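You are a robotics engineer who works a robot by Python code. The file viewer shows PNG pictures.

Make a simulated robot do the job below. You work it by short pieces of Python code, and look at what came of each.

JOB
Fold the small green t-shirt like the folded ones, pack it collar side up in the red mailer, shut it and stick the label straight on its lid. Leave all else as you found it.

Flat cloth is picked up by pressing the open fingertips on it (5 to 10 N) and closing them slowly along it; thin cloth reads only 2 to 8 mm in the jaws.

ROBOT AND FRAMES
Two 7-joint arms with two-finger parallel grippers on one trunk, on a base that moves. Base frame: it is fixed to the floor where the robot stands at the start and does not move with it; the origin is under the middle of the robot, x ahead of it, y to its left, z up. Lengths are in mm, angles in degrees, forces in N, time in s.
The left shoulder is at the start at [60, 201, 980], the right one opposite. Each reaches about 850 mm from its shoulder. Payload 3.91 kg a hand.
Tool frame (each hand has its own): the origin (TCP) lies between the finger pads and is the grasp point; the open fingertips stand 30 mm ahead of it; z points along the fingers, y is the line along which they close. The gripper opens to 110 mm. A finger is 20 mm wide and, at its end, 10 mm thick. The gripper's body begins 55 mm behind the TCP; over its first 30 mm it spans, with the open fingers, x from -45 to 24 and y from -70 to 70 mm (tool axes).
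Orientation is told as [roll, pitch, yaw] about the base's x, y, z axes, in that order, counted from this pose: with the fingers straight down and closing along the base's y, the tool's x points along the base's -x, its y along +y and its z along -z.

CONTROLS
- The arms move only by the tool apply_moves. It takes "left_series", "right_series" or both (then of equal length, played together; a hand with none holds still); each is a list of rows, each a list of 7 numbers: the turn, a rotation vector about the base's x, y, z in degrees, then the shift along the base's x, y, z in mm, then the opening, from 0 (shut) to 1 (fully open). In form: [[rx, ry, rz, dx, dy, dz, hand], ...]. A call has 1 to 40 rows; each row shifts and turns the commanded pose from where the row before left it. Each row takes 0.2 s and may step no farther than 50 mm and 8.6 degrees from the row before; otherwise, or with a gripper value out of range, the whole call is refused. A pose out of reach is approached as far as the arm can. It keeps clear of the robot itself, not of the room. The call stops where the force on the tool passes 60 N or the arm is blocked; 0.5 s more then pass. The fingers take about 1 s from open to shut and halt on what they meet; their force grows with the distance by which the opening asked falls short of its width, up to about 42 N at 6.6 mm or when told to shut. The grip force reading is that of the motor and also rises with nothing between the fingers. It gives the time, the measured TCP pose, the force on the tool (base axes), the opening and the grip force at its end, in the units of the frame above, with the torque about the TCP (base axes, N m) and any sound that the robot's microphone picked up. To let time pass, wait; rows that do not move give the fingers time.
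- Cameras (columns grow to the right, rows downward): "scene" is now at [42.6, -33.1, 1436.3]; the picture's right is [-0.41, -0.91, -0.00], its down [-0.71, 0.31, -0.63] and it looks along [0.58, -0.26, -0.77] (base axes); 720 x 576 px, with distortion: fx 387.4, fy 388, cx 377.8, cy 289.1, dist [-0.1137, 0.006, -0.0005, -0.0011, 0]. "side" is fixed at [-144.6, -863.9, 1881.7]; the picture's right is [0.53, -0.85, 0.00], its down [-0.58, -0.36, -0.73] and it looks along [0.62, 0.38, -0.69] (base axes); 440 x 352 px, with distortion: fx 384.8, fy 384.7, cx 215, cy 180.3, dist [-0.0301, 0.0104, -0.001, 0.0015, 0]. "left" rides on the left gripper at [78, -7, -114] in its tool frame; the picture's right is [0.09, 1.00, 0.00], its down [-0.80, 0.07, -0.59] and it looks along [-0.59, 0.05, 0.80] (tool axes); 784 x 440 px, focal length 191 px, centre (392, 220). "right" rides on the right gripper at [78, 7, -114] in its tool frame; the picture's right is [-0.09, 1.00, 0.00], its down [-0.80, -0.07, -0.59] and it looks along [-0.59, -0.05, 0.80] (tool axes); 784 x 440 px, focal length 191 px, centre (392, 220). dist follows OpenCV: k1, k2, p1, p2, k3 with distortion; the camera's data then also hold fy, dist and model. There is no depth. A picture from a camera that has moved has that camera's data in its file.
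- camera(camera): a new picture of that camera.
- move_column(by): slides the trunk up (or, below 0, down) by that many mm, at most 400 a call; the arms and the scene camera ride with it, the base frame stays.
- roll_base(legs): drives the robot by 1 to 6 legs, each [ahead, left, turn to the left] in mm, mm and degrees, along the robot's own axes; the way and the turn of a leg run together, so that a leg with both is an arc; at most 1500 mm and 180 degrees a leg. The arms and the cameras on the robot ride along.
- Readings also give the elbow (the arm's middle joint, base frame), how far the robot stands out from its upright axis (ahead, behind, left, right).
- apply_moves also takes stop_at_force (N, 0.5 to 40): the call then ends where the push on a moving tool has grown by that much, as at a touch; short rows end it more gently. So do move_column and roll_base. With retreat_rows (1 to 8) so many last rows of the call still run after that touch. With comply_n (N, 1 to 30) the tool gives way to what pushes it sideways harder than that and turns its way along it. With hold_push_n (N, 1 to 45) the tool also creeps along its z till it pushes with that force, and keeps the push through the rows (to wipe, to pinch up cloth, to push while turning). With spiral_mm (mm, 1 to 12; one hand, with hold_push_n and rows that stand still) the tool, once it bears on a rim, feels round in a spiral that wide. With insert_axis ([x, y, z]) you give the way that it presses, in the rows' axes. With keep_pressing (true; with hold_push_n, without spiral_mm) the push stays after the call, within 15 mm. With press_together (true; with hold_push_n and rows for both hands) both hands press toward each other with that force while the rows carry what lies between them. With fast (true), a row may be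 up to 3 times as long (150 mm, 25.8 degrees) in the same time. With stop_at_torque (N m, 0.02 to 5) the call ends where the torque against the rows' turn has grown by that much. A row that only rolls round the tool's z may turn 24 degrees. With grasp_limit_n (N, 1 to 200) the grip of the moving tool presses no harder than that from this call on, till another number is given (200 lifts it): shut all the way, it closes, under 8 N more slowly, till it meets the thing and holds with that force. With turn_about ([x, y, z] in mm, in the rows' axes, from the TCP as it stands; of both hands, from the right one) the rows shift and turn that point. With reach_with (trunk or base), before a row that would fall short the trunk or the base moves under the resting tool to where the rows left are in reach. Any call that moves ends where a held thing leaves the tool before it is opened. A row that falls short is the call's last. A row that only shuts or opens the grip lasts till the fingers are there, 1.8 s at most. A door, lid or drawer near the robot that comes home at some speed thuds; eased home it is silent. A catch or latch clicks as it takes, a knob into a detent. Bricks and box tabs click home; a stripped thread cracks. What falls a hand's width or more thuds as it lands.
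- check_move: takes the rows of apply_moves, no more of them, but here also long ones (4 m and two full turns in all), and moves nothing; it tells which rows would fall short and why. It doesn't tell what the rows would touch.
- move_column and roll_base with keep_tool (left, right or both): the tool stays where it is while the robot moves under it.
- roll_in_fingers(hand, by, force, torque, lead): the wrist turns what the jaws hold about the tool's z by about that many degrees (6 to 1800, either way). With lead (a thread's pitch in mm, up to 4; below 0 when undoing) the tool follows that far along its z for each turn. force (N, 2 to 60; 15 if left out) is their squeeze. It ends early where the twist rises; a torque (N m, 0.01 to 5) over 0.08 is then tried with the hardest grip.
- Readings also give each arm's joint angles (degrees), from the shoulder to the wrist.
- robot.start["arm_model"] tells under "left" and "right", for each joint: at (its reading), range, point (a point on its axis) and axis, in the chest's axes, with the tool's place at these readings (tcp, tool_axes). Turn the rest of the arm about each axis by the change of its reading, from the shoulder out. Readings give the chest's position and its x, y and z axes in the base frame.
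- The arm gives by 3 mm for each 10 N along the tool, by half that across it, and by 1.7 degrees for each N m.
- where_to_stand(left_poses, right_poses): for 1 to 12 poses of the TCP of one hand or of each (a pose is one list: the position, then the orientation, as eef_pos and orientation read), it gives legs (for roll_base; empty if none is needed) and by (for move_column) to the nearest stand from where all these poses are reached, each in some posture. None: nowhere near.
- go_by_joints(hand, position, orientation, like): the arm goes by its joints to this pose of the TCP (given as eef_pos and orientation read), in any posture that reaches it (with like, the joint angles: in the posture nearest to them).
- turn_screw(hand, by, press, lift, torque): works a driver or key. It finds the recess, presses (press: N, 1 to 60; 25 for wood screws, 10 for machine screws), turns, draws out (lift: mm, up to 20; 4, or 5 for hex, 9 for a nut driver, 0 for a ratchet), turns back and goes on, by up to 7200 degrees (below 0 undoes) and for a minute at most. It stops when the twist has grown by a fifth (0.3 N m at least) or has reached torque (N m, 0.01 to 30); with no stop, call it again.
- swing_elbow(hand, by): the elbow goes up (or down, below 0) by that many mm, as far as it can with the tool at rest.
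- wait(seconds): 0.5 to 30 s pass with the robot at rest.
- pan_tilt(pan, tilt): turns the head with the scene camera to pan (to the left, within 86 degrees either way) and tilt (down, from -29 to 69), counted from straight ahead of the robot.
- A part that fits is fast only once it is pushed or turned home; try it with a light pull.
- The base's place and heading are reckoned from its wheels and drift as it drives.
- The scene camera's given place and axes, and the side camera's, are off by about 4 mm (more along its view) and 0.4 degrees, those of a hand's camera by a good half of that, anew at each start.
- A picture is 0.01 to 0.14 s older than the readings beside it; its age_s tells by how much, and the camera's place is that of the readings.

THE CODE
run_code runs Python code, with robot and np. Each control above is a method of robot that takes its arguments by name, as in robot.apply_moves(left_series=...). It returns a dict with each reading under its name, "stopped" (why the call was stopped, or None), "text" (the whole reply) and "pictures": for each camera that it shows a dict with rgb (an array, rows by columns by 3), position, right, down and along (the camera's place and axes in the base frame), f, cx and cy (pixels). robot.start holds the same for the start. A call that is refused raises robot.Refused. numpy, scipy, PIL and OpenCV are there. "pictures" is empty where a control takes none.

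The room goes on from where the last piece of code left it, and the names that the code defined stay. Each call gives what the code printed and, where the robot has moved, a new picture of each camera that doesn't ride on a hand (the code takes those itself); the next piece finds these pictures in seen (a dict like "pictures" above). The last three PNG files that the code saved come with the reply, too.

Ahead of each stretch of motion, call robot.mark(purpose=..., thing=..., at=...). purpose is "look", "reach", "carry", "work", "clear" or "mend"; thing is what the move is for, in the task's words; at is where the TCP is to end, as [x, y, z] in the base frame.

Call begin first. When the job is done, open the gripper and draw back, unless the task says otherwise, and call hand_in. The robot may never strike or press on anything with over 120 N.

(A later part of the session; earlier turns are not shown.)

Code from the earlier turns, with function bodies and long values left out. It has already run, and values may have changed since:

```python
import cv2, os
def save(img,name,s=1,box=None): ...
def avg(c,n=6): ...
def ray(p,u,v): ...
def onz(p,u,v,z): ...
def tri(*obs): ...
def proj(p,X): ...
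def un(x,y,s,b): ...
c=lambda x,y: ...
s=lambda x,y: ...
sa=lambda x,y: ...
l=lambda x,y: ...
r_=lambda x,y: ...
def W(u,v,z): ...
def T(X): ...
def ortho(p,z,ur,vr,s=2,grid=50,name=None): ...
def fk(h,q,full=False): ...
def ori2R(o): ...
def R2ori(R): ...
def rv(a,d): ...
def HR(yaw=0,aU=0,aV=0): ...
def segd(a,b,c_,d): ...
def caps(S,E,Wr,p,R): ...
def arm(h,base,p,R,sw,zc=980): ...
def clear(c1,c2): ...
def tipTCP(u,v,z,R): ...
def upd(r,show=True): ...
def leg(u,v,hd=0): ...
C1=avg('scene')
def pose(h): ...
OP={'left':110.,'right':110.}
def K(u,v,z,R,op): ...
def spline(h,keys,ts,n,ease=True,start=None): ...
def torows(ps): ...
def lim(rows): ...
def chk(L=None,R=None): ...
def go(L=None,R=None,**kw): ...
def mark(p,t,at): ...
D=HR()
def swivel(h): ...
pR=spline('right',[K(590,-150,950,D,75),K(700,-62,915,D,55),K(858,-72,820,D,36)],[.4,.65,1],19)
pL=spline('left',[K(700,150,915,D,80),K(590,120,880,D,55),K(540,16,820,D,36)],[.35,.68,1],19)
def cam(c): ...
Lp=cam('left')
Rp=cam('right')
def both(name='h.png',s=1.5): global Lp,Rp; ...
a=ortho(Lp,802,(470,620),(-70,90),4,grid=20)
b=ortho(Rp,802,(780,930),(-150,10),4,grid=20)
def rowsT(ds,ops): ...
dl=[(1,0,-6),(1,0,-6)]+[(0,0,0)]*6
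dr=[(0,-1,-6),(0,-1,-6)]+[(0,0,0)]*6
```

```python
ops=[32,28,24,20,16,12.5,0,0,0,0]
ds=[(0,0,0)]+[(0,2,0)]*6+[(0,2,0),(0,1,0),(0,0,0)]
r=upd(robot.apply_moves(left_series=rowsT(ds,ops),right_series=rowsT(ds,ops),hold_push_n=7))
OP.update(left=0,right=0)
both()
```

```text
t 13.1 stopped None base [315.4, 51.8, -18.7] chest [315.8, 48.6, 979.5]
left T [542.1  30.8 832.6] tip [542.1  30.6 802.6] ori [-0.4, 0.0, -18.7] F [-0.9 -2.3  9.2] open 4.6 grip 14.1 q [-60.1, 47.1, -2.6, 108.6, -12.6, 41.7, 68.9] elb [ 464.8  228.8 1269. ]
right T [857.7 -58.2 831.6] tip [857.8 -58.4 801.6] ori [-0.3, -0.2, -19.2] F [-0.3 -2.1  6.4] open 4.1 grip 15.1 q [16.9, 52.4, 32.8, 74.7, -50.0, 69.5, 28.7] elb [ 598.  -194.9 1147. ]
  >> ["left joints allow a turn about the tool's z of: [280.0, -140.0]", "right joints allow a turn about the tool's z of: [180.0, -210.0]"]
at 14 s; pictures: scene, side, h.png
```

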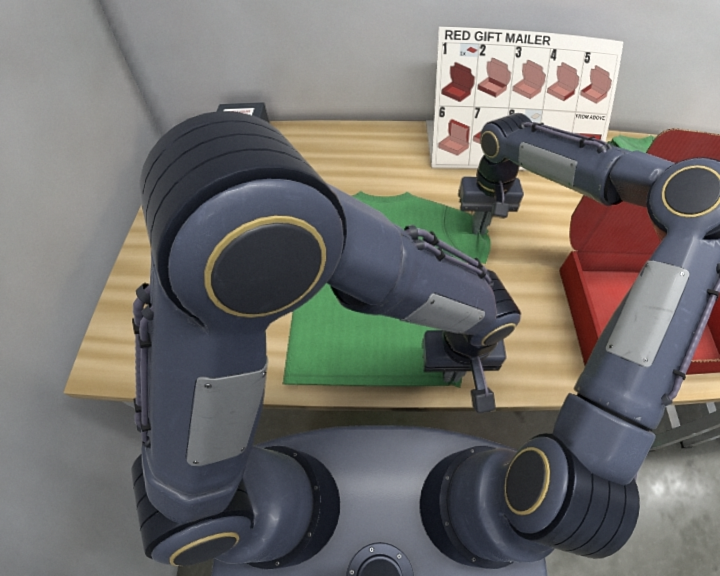

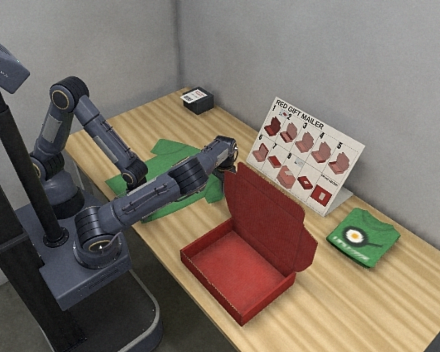

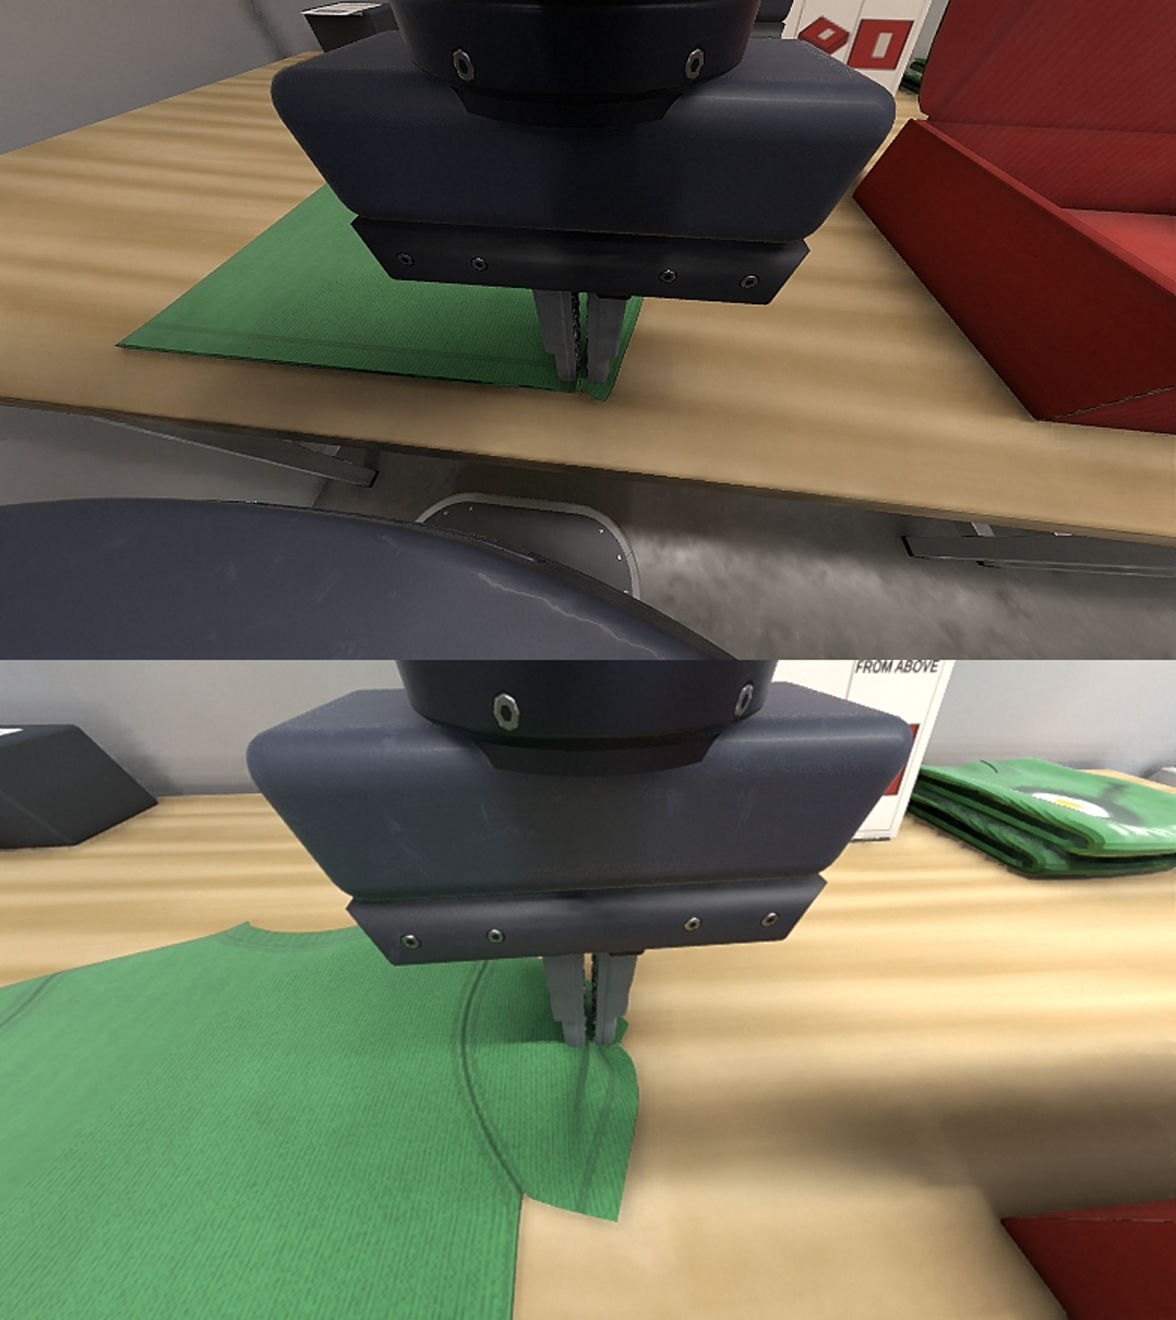

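```python
Cp=cam('scene');print(T(onz(Cp,284.5,384,802)),T(onz(C1,279,384,802)))
def arc(h,u,v0,vf,v1,zend,H,t0,t1,a0,a1,n,yaw=0,op=0,u1=None):
    "half-ellipse over the fold line vf, from angle a0 to a1 (0..180), hand leaning from t0 to t1"
    ps=[(*pose(h),OP[h])]
    for a in np.linspace(a0,a1,n+1)[1:]:
        ca,sa_=np.cos(np.radians(a)),np.sin(np.radians(a))
        v=vf+((v0-vf)*ca if a<=90 else -(v1-vf)*ca)
        z=(802+H*sa_) if a<=90 else zend+(802+H-zend)*sa_
        ps.append(K(u if u1 is None else u+(u1-u)*a/180,v,z,HR(yaw,t0+(t1-t0)*a/180),op))
    return ps
aL=arc('left',542,31,62,104,814,42,0,-45,0,90,9);aR=arc('right',858,-58,64,186,816,118,0,-40,0,90,9)
mark('work','small green t-shirt: fold the right side in',tipTCP(858,186,816,HR(0,-40)))
go(aL,aR);both()
```

```text
[525.8 304.3 802. ] [525.9 313.4 802. ]
t 16.6 stopped None base [315.4, 51.8, -18.7] chest [316.8, 49.2, 980.2]
left T [541.2  75.2 867.8] tip [541.1  64.  840. ] ori [-21.9, 0.1, -19.2] F [ 0.4 -0.2 -0.4] open 4.4 grip 13.3 q [-41.2, 30.4, 7.1, 126.8, -6.1, 21.8, 52.7] elb [ 470.   345.9 1293. ]
right T [858.   75.6 945.4] tip [858.   65.5 917.2] ori [-19.7, 0.1, -18.9] F [-0.2 -0.1 -0.1] open 3.8 grip 14.0 q [-12.7, 57.2, 27.3, 56.4, -55.2, 96.4, 40.0] elb [ 618.8  -55.6 1174. ]
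  >> ["left joints allow a turn about the tool's z of: [280.0, -180.0]", "right joints allow a turn about the tool's z of: [140.0, -210.0]"]
at 18 s; pictures: scene, side, h.png
```

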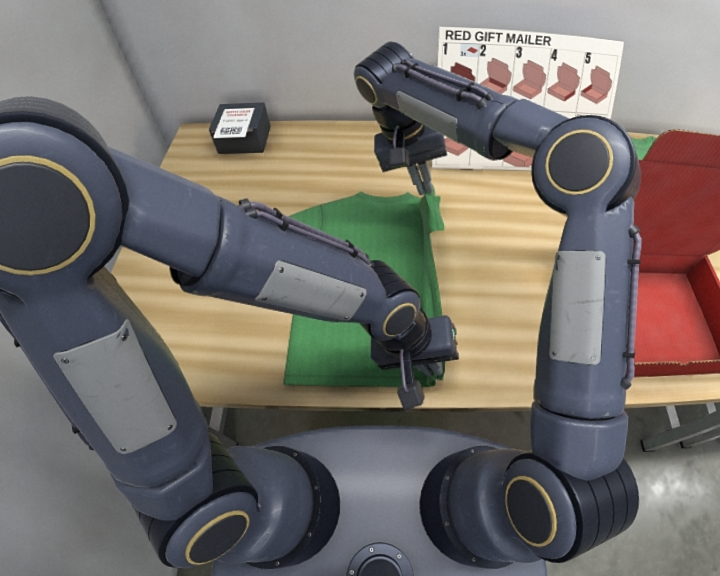

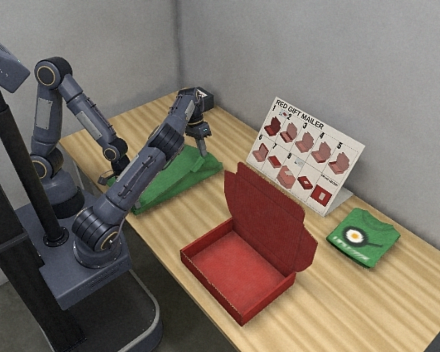

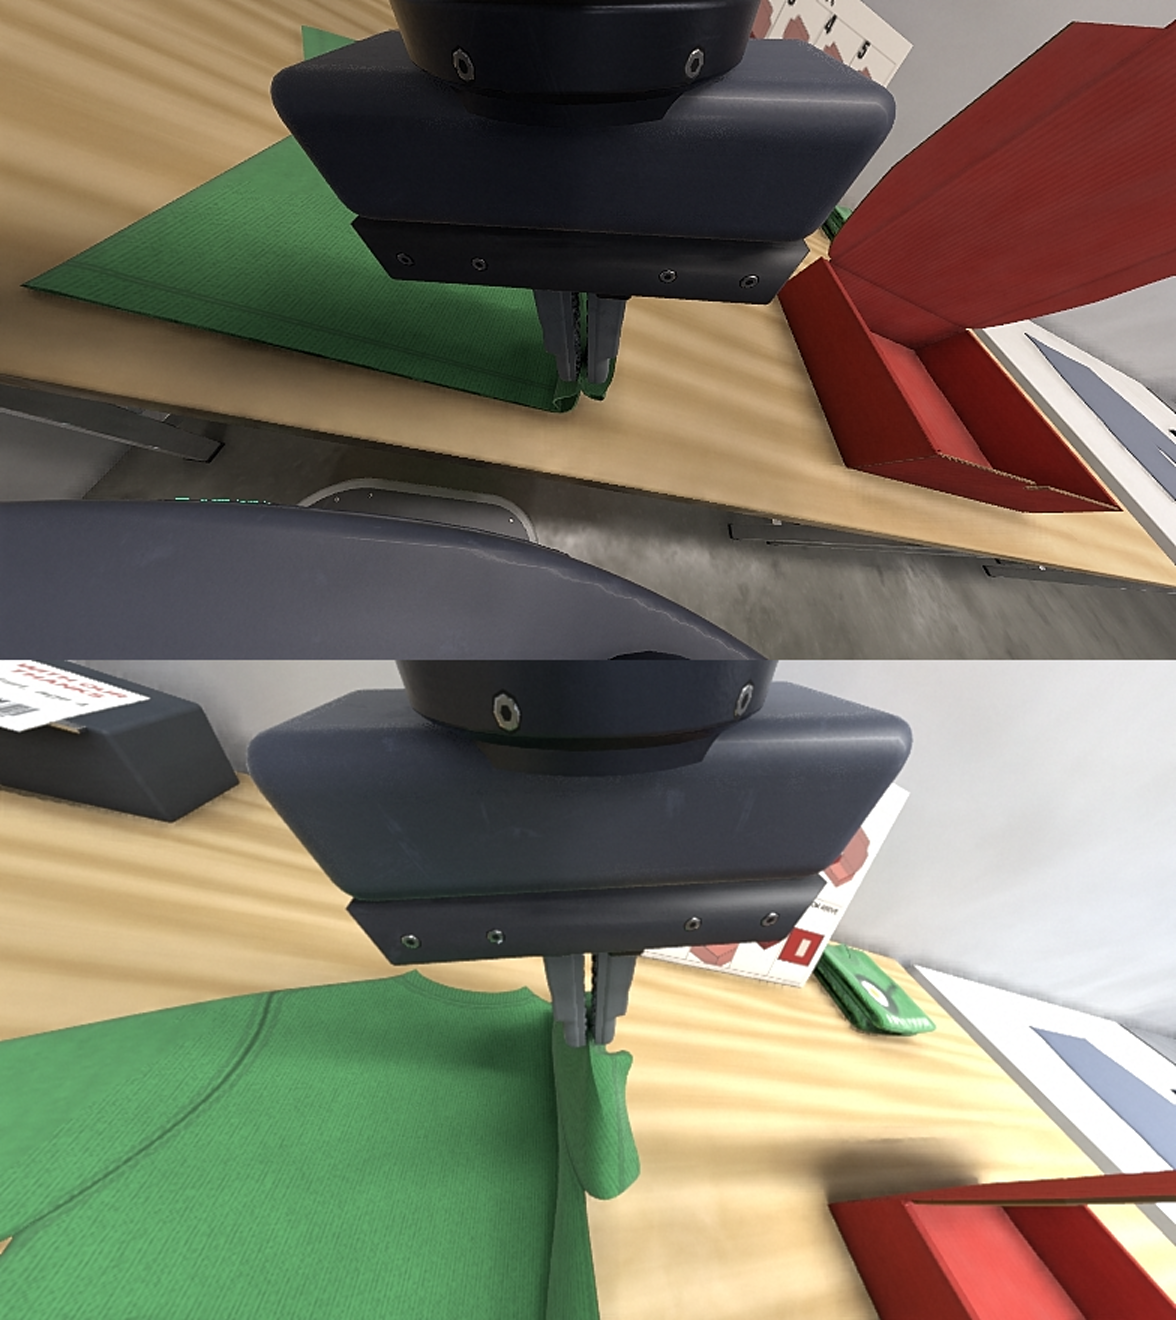

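```python
Cp=cam('scene')
a=ortho(Cp,802,(480,1020),(-40,430),1.5);b=ortho(Rp,802,(480,1020),(-40,430),1.5)
save(np.hstack([a,b]),'o.png')
a=ortho(Lp,802,(480,720),(-40,350),3,grid=20);save(a,'p.png')
```

```text
at 21 s; pictures: o.png, p.png
```

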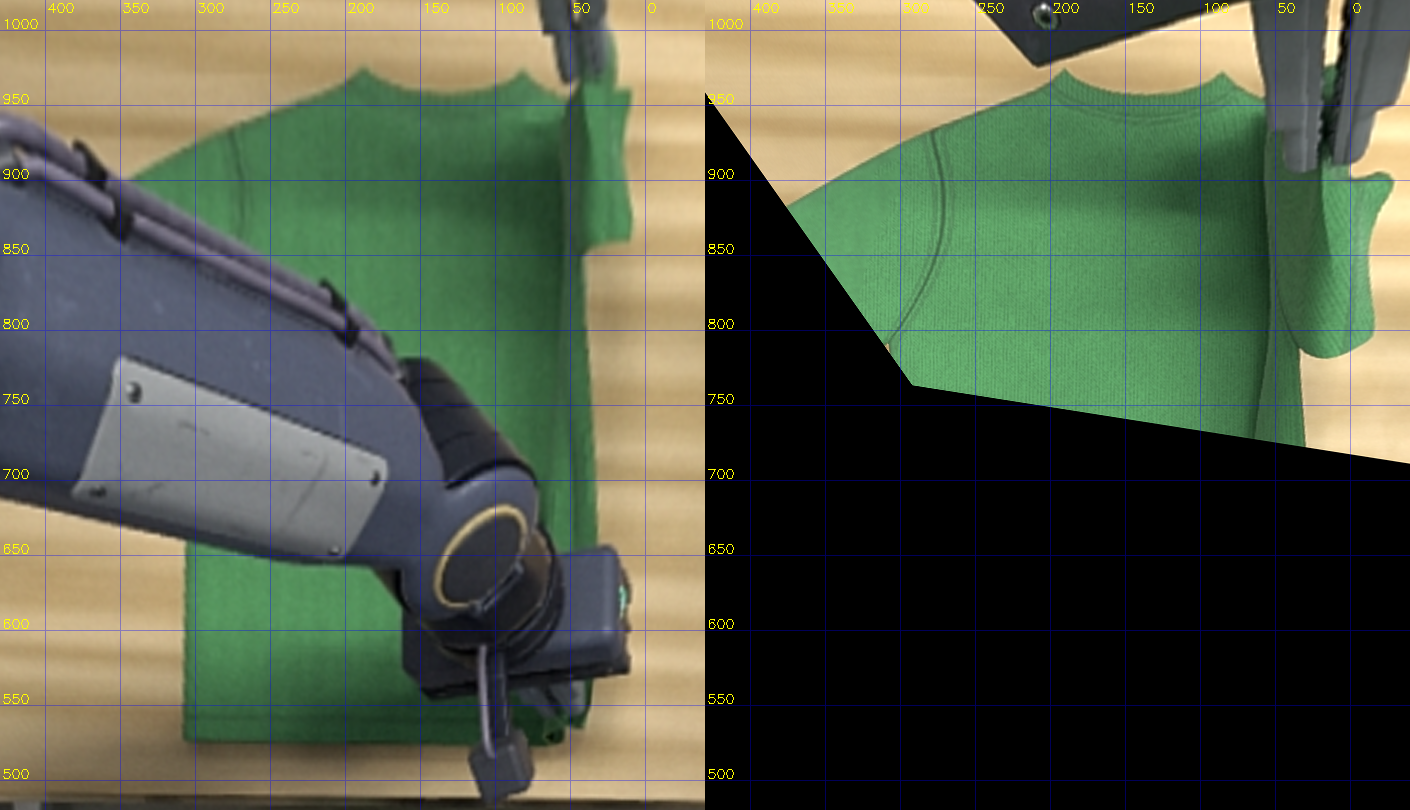

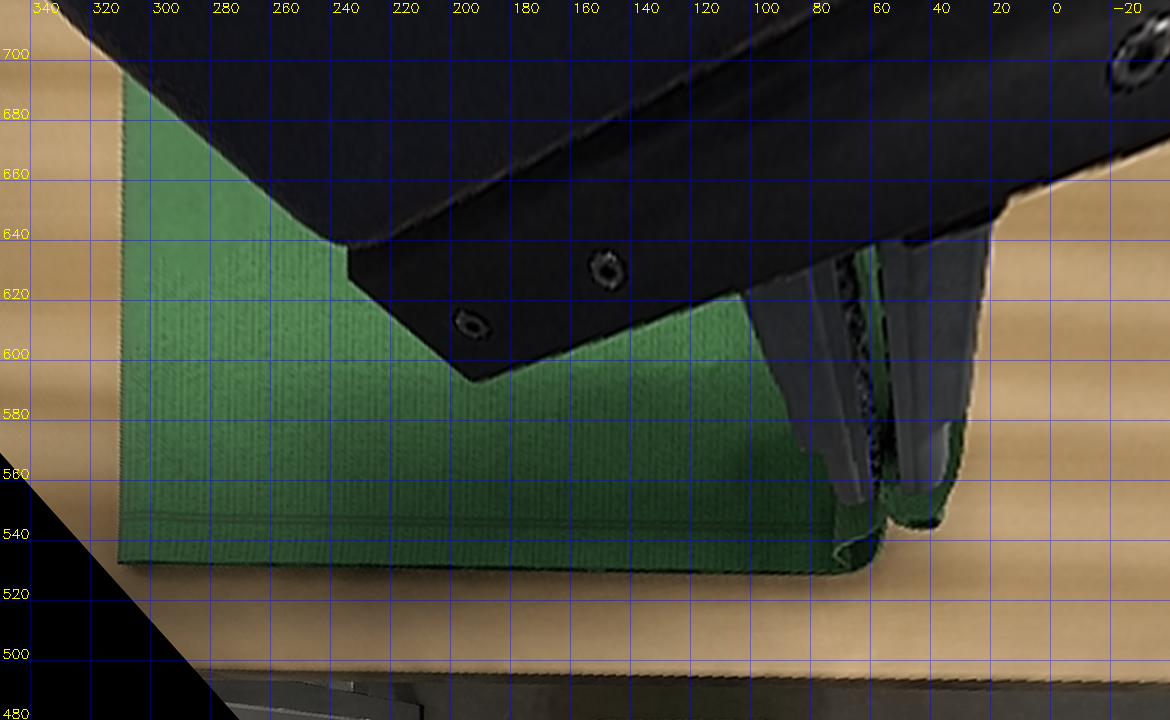

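```python
aL=arc('left',542,31,63,91,815,38,0,-45,90,180,9);aR=arc('right',858,-58,65,165,817,113,0,-40,90,180,9)
mark('work','small green t-shirt: fold the right side in',aR[-1][0])
go(aL,aR);both()
```

```text
t 23.4 stopped None base [315.4, 51.8, -18.7] chest [317.2, 50.0, 980.2]
left T [542.2 112.1 837. ] tip [542.2  90.9 815.9] ori [-45.2, -0.1, -19.2] F [0.  0.  0.3] open 4.3 grip 12.8 q [8.7, 41.0, 36.8, 140.6, -7.8, -4.1, 26.4] elb [ 560.2  471.  1209. ]
right T [857.9 183.5 840.4] tip [857.8 164.3 817.4] ori [-39.9, 0.1, -19.1] F [-0.2  0.   0.3] open 3.5 grip 12.8 q [-30.5, 87.1, 15.9, 27.5, -62.5, 107.2, 41.5] elb [ 632.4  104.6 1055. ]
  >> ["left joints allow a turn about the tool's z of: [280.0, -240.0]", "right joints allow a turn about the tool's z of: [130.0, -210.0]"]
at 25 s; pictures: scene, side, h.png
```

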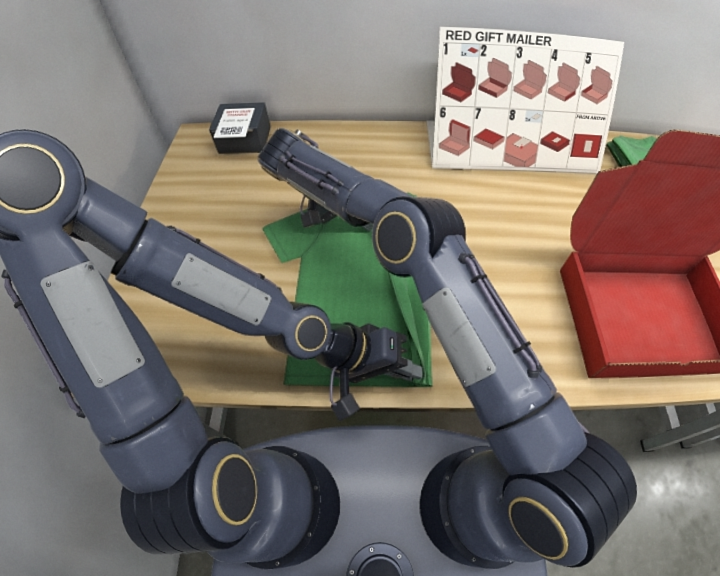

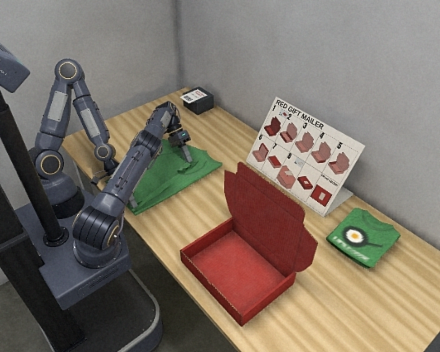

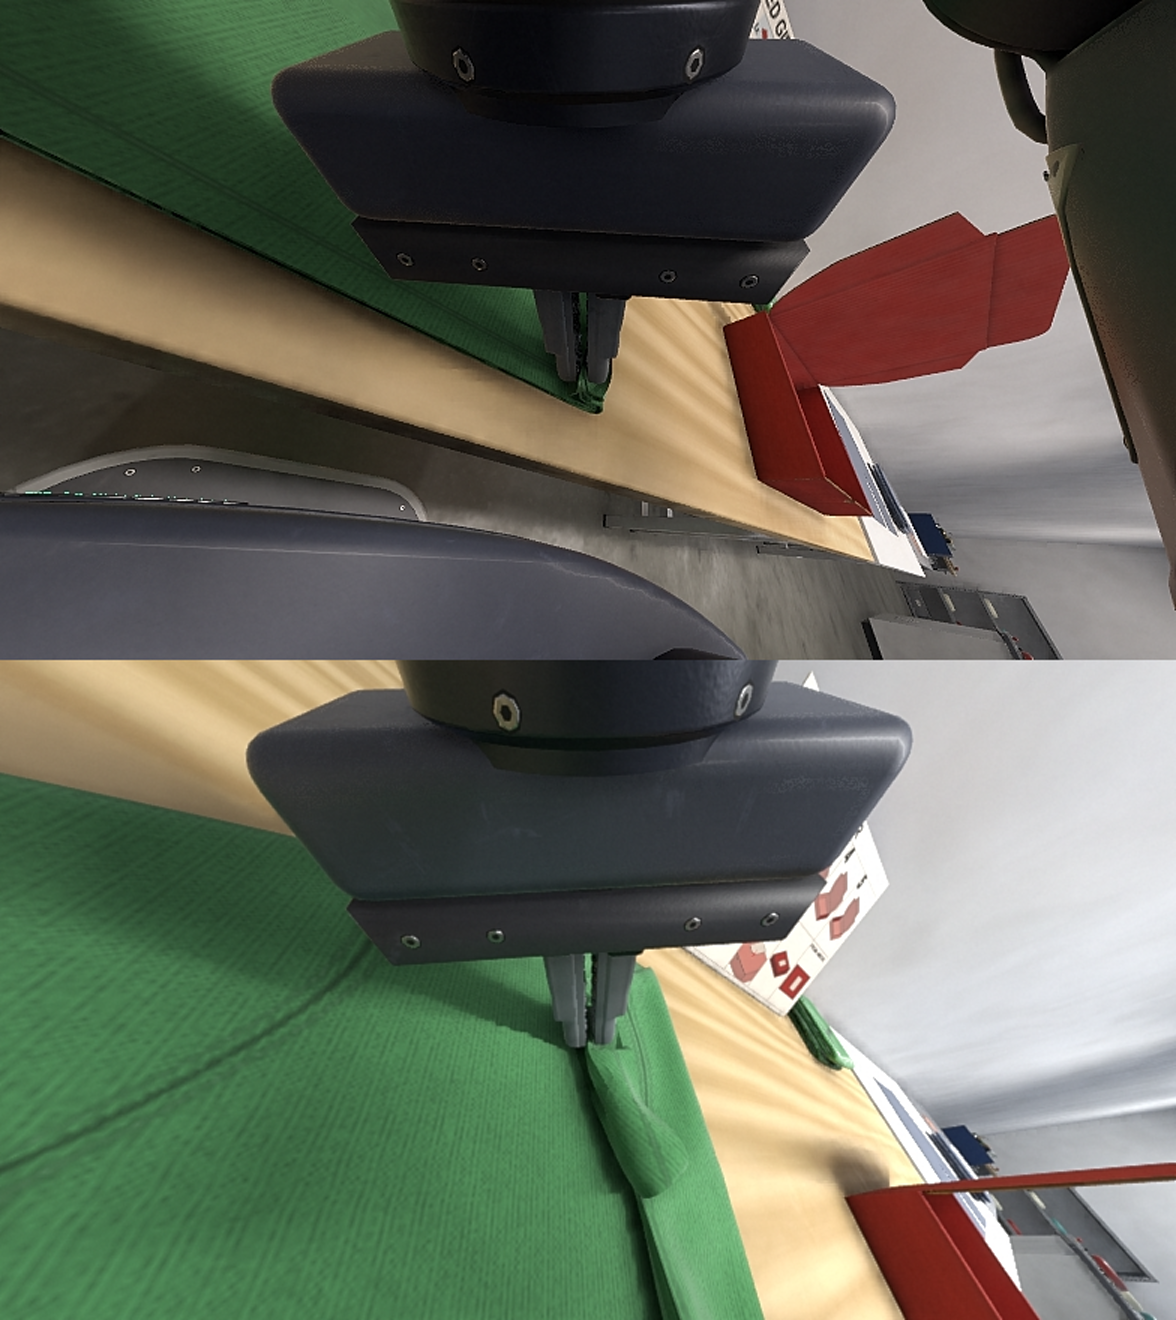

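```python
Cp=cam('scene');Sp=avg('side',4)
a=ortho(Cp,805,(480,1020),(-10,330),2);b=ortho(Sp,805,(480,1020),(-10,330),2)
save(np.hstack([a,b]),'o.png')
a=ortho(Lp,805,(500,640),(20,160),4,grid=20);b=ortho(Rp,805,(780,990),(20,240),560/210,grid=20);save(np.hstack([a,b[:560]]),'p.png')
```

```text
at 28 s; pictures: o.png, p.png
```

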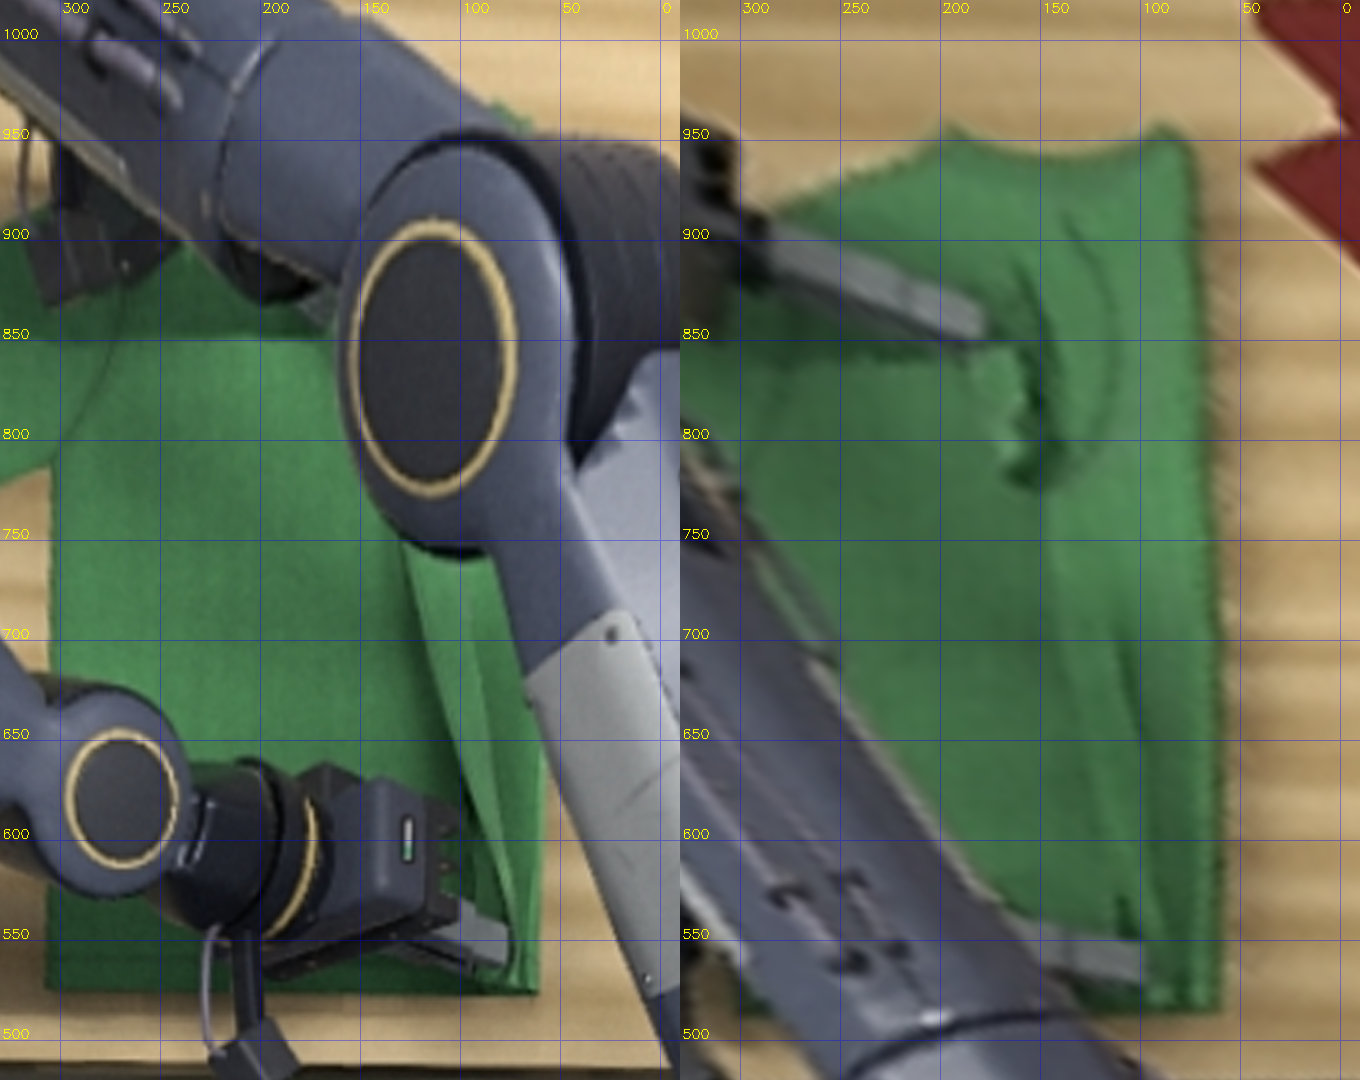

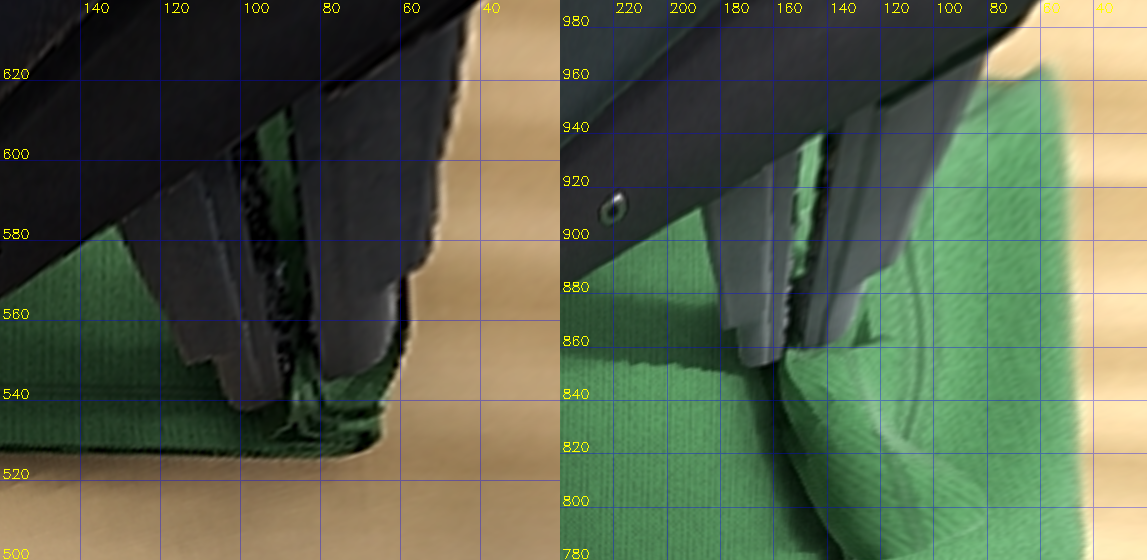

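```python
pL=spline('left',[K(542,92,820,HR(0,-45),20),K(542,100,820,HR(0,-45),22),K(545,150,822,HR(0,-38),22),K(560,190,860,HR(0,-25),26)],[.25,.42,.78,1],14,False)
pR=spline('right',[K(858,166,821,HR(0,-40),20),K(855,174,821,HR(0,-38),22),K(835,222,823,HR(0,-25),22),K(815,225,875,HR(0,-12),26)],[.25,.42,.78,1],14,False)
chk(pL,pR)
mark('clear','small green t-shirt',pR[-1][0])
go(pL,pR);both()
```

```text
L (np.float64(22.5), np.float64(4.2))
R (np.float64(24.9), np.float64(4.2))
every row is in reach
t 31.2 stopped None base [315.5, 51.8, -18.7] chest [317.1, 50.1, 979.3]
left T [560.  202.8 887.2] tip [560. 190. 860.] ori [-25.1, 0.1, -18.7] F [-0.1  0.1 -0.3] open 24.2 grip 0.1 q [10.0, 14.2, 36.1, 136.1, -7.5, 30.3, 31.7] elb [ 422.5  477.6 1282. ]
right T [815.5 230.9 903.9] tip [815.5 224.6 874.6] ori [-12.0, 0.0, -18.8] F [0.  0.  0.1] open 26.3 grip 0.1 q [-23.9, 67.8, 31.1, 51.5, -51.3, 92.6, 53.4] elb [ 627.5   23.6 1143. ]
  >> ["left joints allow a turn about the tool's z of: [260.0, -160.0]", "right joints allow a turn about the tool's z of: [130.0, -230.0]"]
at 31 s; pictures: scene, side, h.png
```

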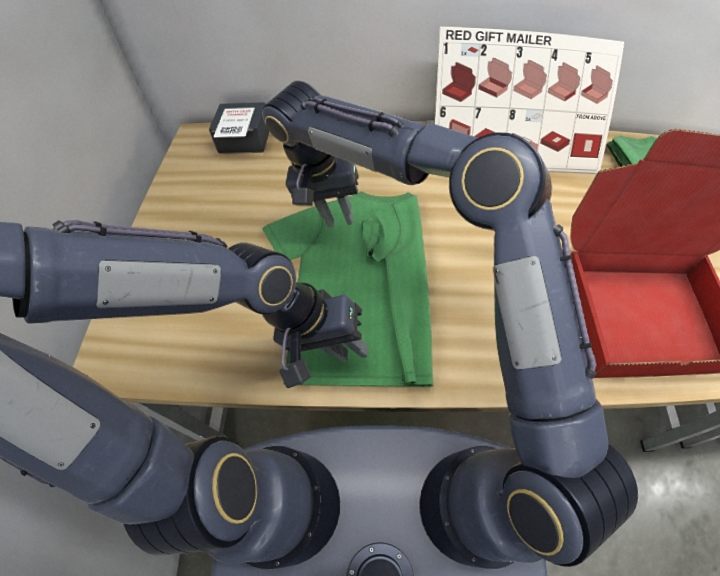

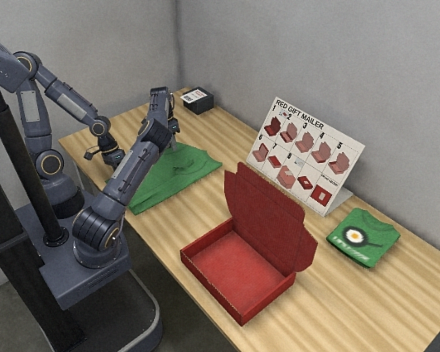

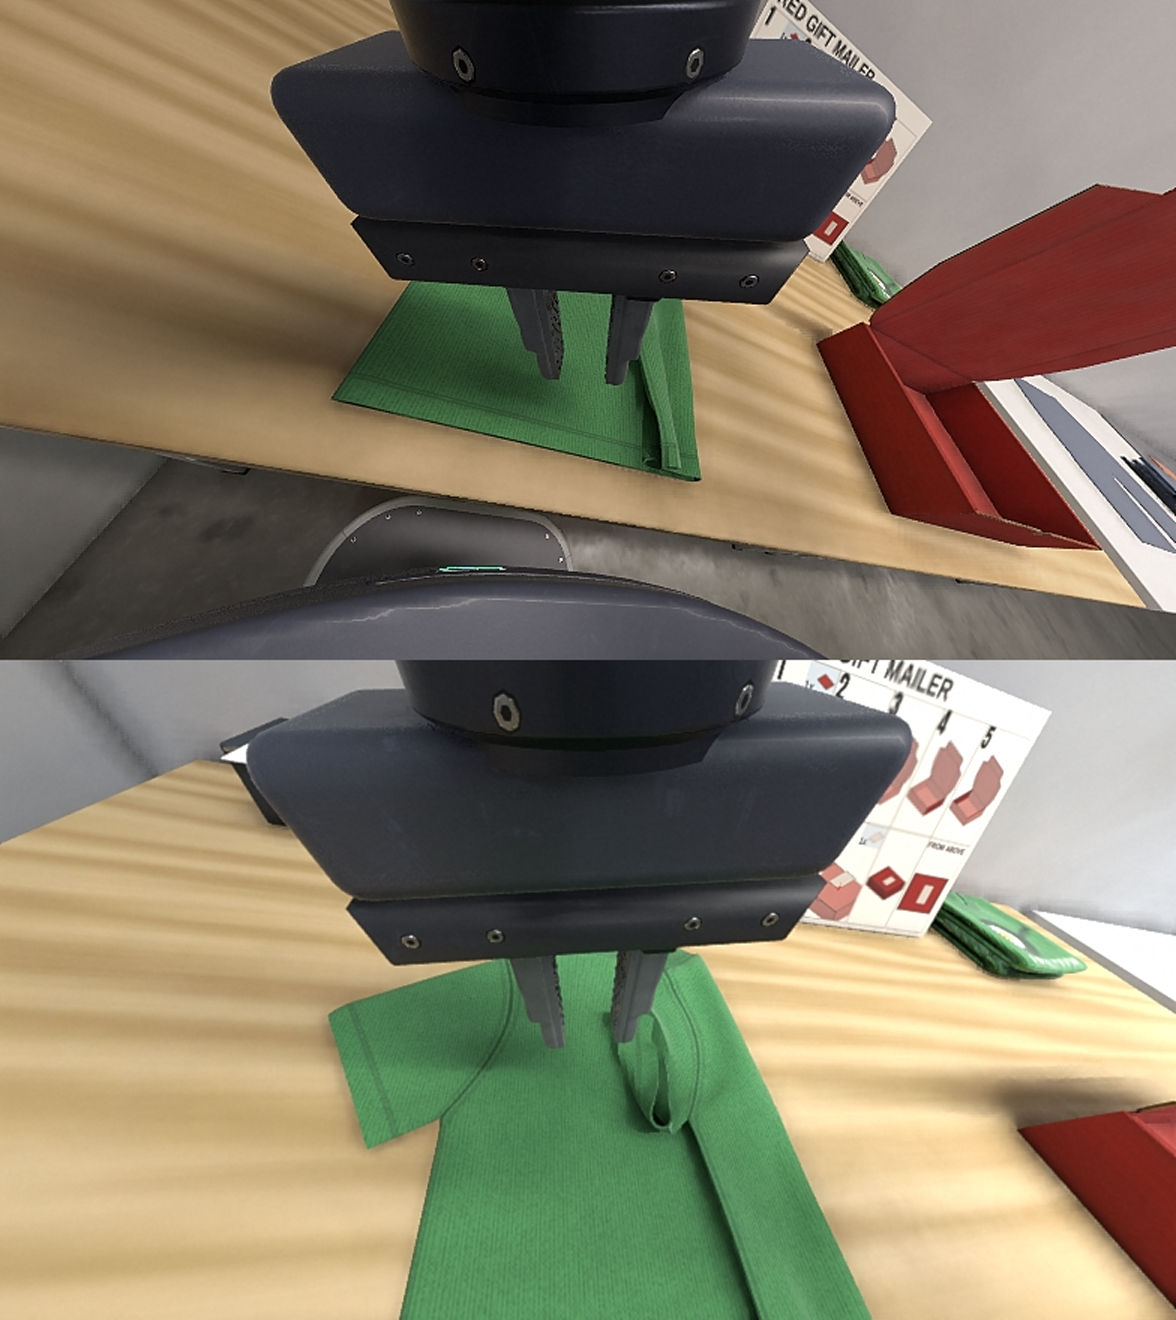

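```python
Cp=avg('scene',4);Sp=avg('side',4);Lp=avg('left',3);Rp=avg('right',3)
a=ortho(Cp,808,(500,1000),(30,260),2.2);b=ortho(Sp,808,(500,1000),(30,260),2.2)
save(np.hstack([a,b]),'o.png')
a=cv2.resize(np.rot90(Lp['rgb'],2)[190:340,380:500],None,fx=6,fy=6,interpolation=cv2.INTER_CUBIC)
b=cv2.resize(np.rot90(Rp['rgb'],2)[190:340,380:500],None,fx=6,fy=6,interpolation=cv2.INTER_CUBIC)
save(np.hstack([a,b]),'p.png')
```

```text
at 31 s; pictures: o.png, p.png
```

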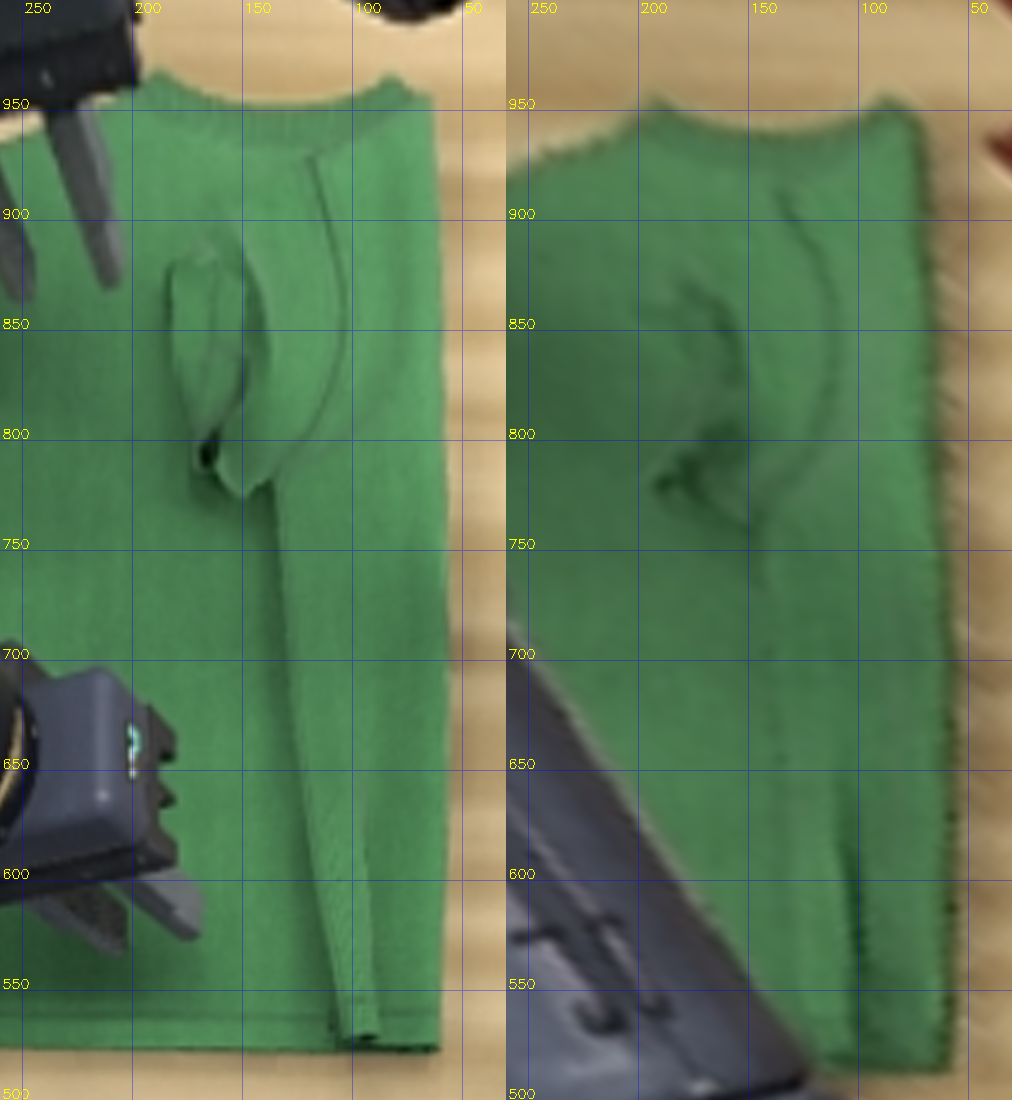

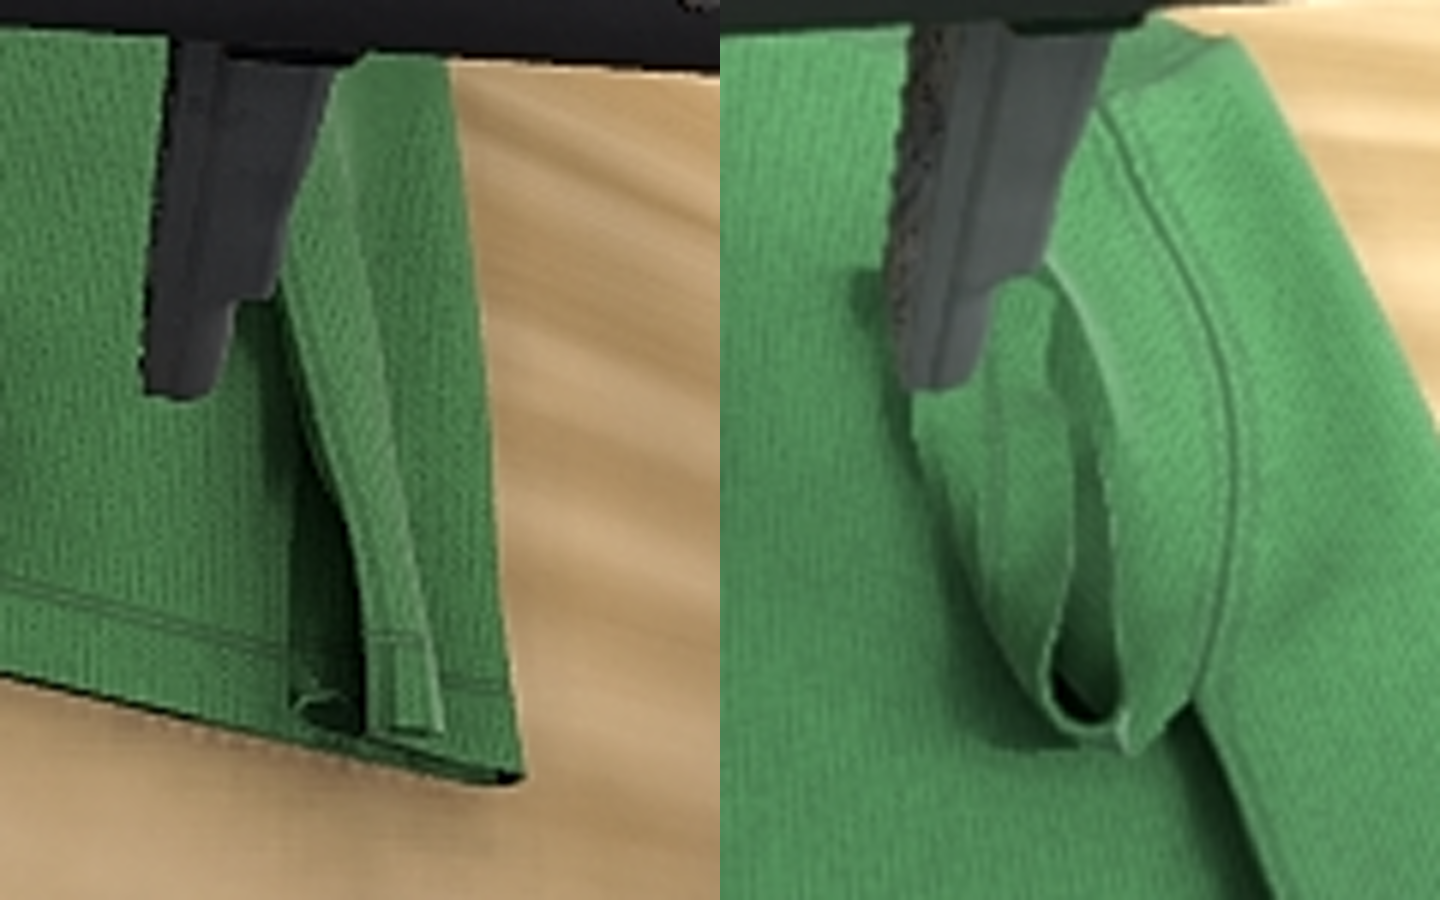

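```python
Rl=HR(0,-15)
pL=spline('left',[K(548,100,845,Rl,0),K(545,68,828,Rl,0),K(545,73,813,Rl,0),K(545,100,811.5,Rl,0),K(545,160,810,Rl,0),K(548,185,840,Rl,0)],[.18,.3,.42,.57,.85,1],22,False)
pR=spline('right',[K(832,150,850,Rl,0),K(838,108,830,Rl,0),K(838,116,813,Rl,0),K(836,150,811.5,Rl,0),K(828,232,810,Rl,0),K(820,245,850,Rl,0)],[.18,.3,.42,.57,.85,1],22,False)
chk(pL,pR)
mark('work','small green t-shirt: smooth the sleeve and hem flat',pR[-1][0])
go(pL,pR)
def look2(ur=(500,1000),vr=(30,260),z=808,s=2.2):
    global Cp,Sp
    Cp=avg('scene',3);Sp=avg('side',4)
    save(np.hstack([ortho(Cp,z,ur,vr,s),ortho(Sp,z,ur,vr,s)]),'o.png')
look2();both()
```

```text
L (np.float64(29.2), np.float64(2.6))
R (np.float64(21.8), np.float64(0.8))
every row is in reach
t 36.1 stopped None base [315.4, 51.8, -18.7] chest [317.0, 50.1, 979.1]
left T [548.6 192.7 868.9] tip [548.6 184.9 839.9] ori [-15.1, 0.0, -18.9] F [ 0.1  0.1 -0.1] open 0.0 grip 28.7 q [-10.2, 18.5, 24.9, 135.5, -22.6, 32.4, 53.7] elb [ 446.9  443.7 1287. ]
right T [820.  253.8 879.8] tip [819.9 246.1 850.8] ori [-14.9, 0.1, -18.9] F [ 0.3 -0.4 -0.1] open 0.0 grip 32.8 q [-27.4, 74.5, 30.2, 43.6, -53.6, 95.1, 52.9] elb [ 631.3   58.7 1116.1]
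  >> ["left joints allow a turn about the tool's z of: [270.0, -190.0]", "right joints allow a turn about the tool's z of: [120.0, -230.0]"]
at 36 s; pictures: scene, side, o.png, h.png
```

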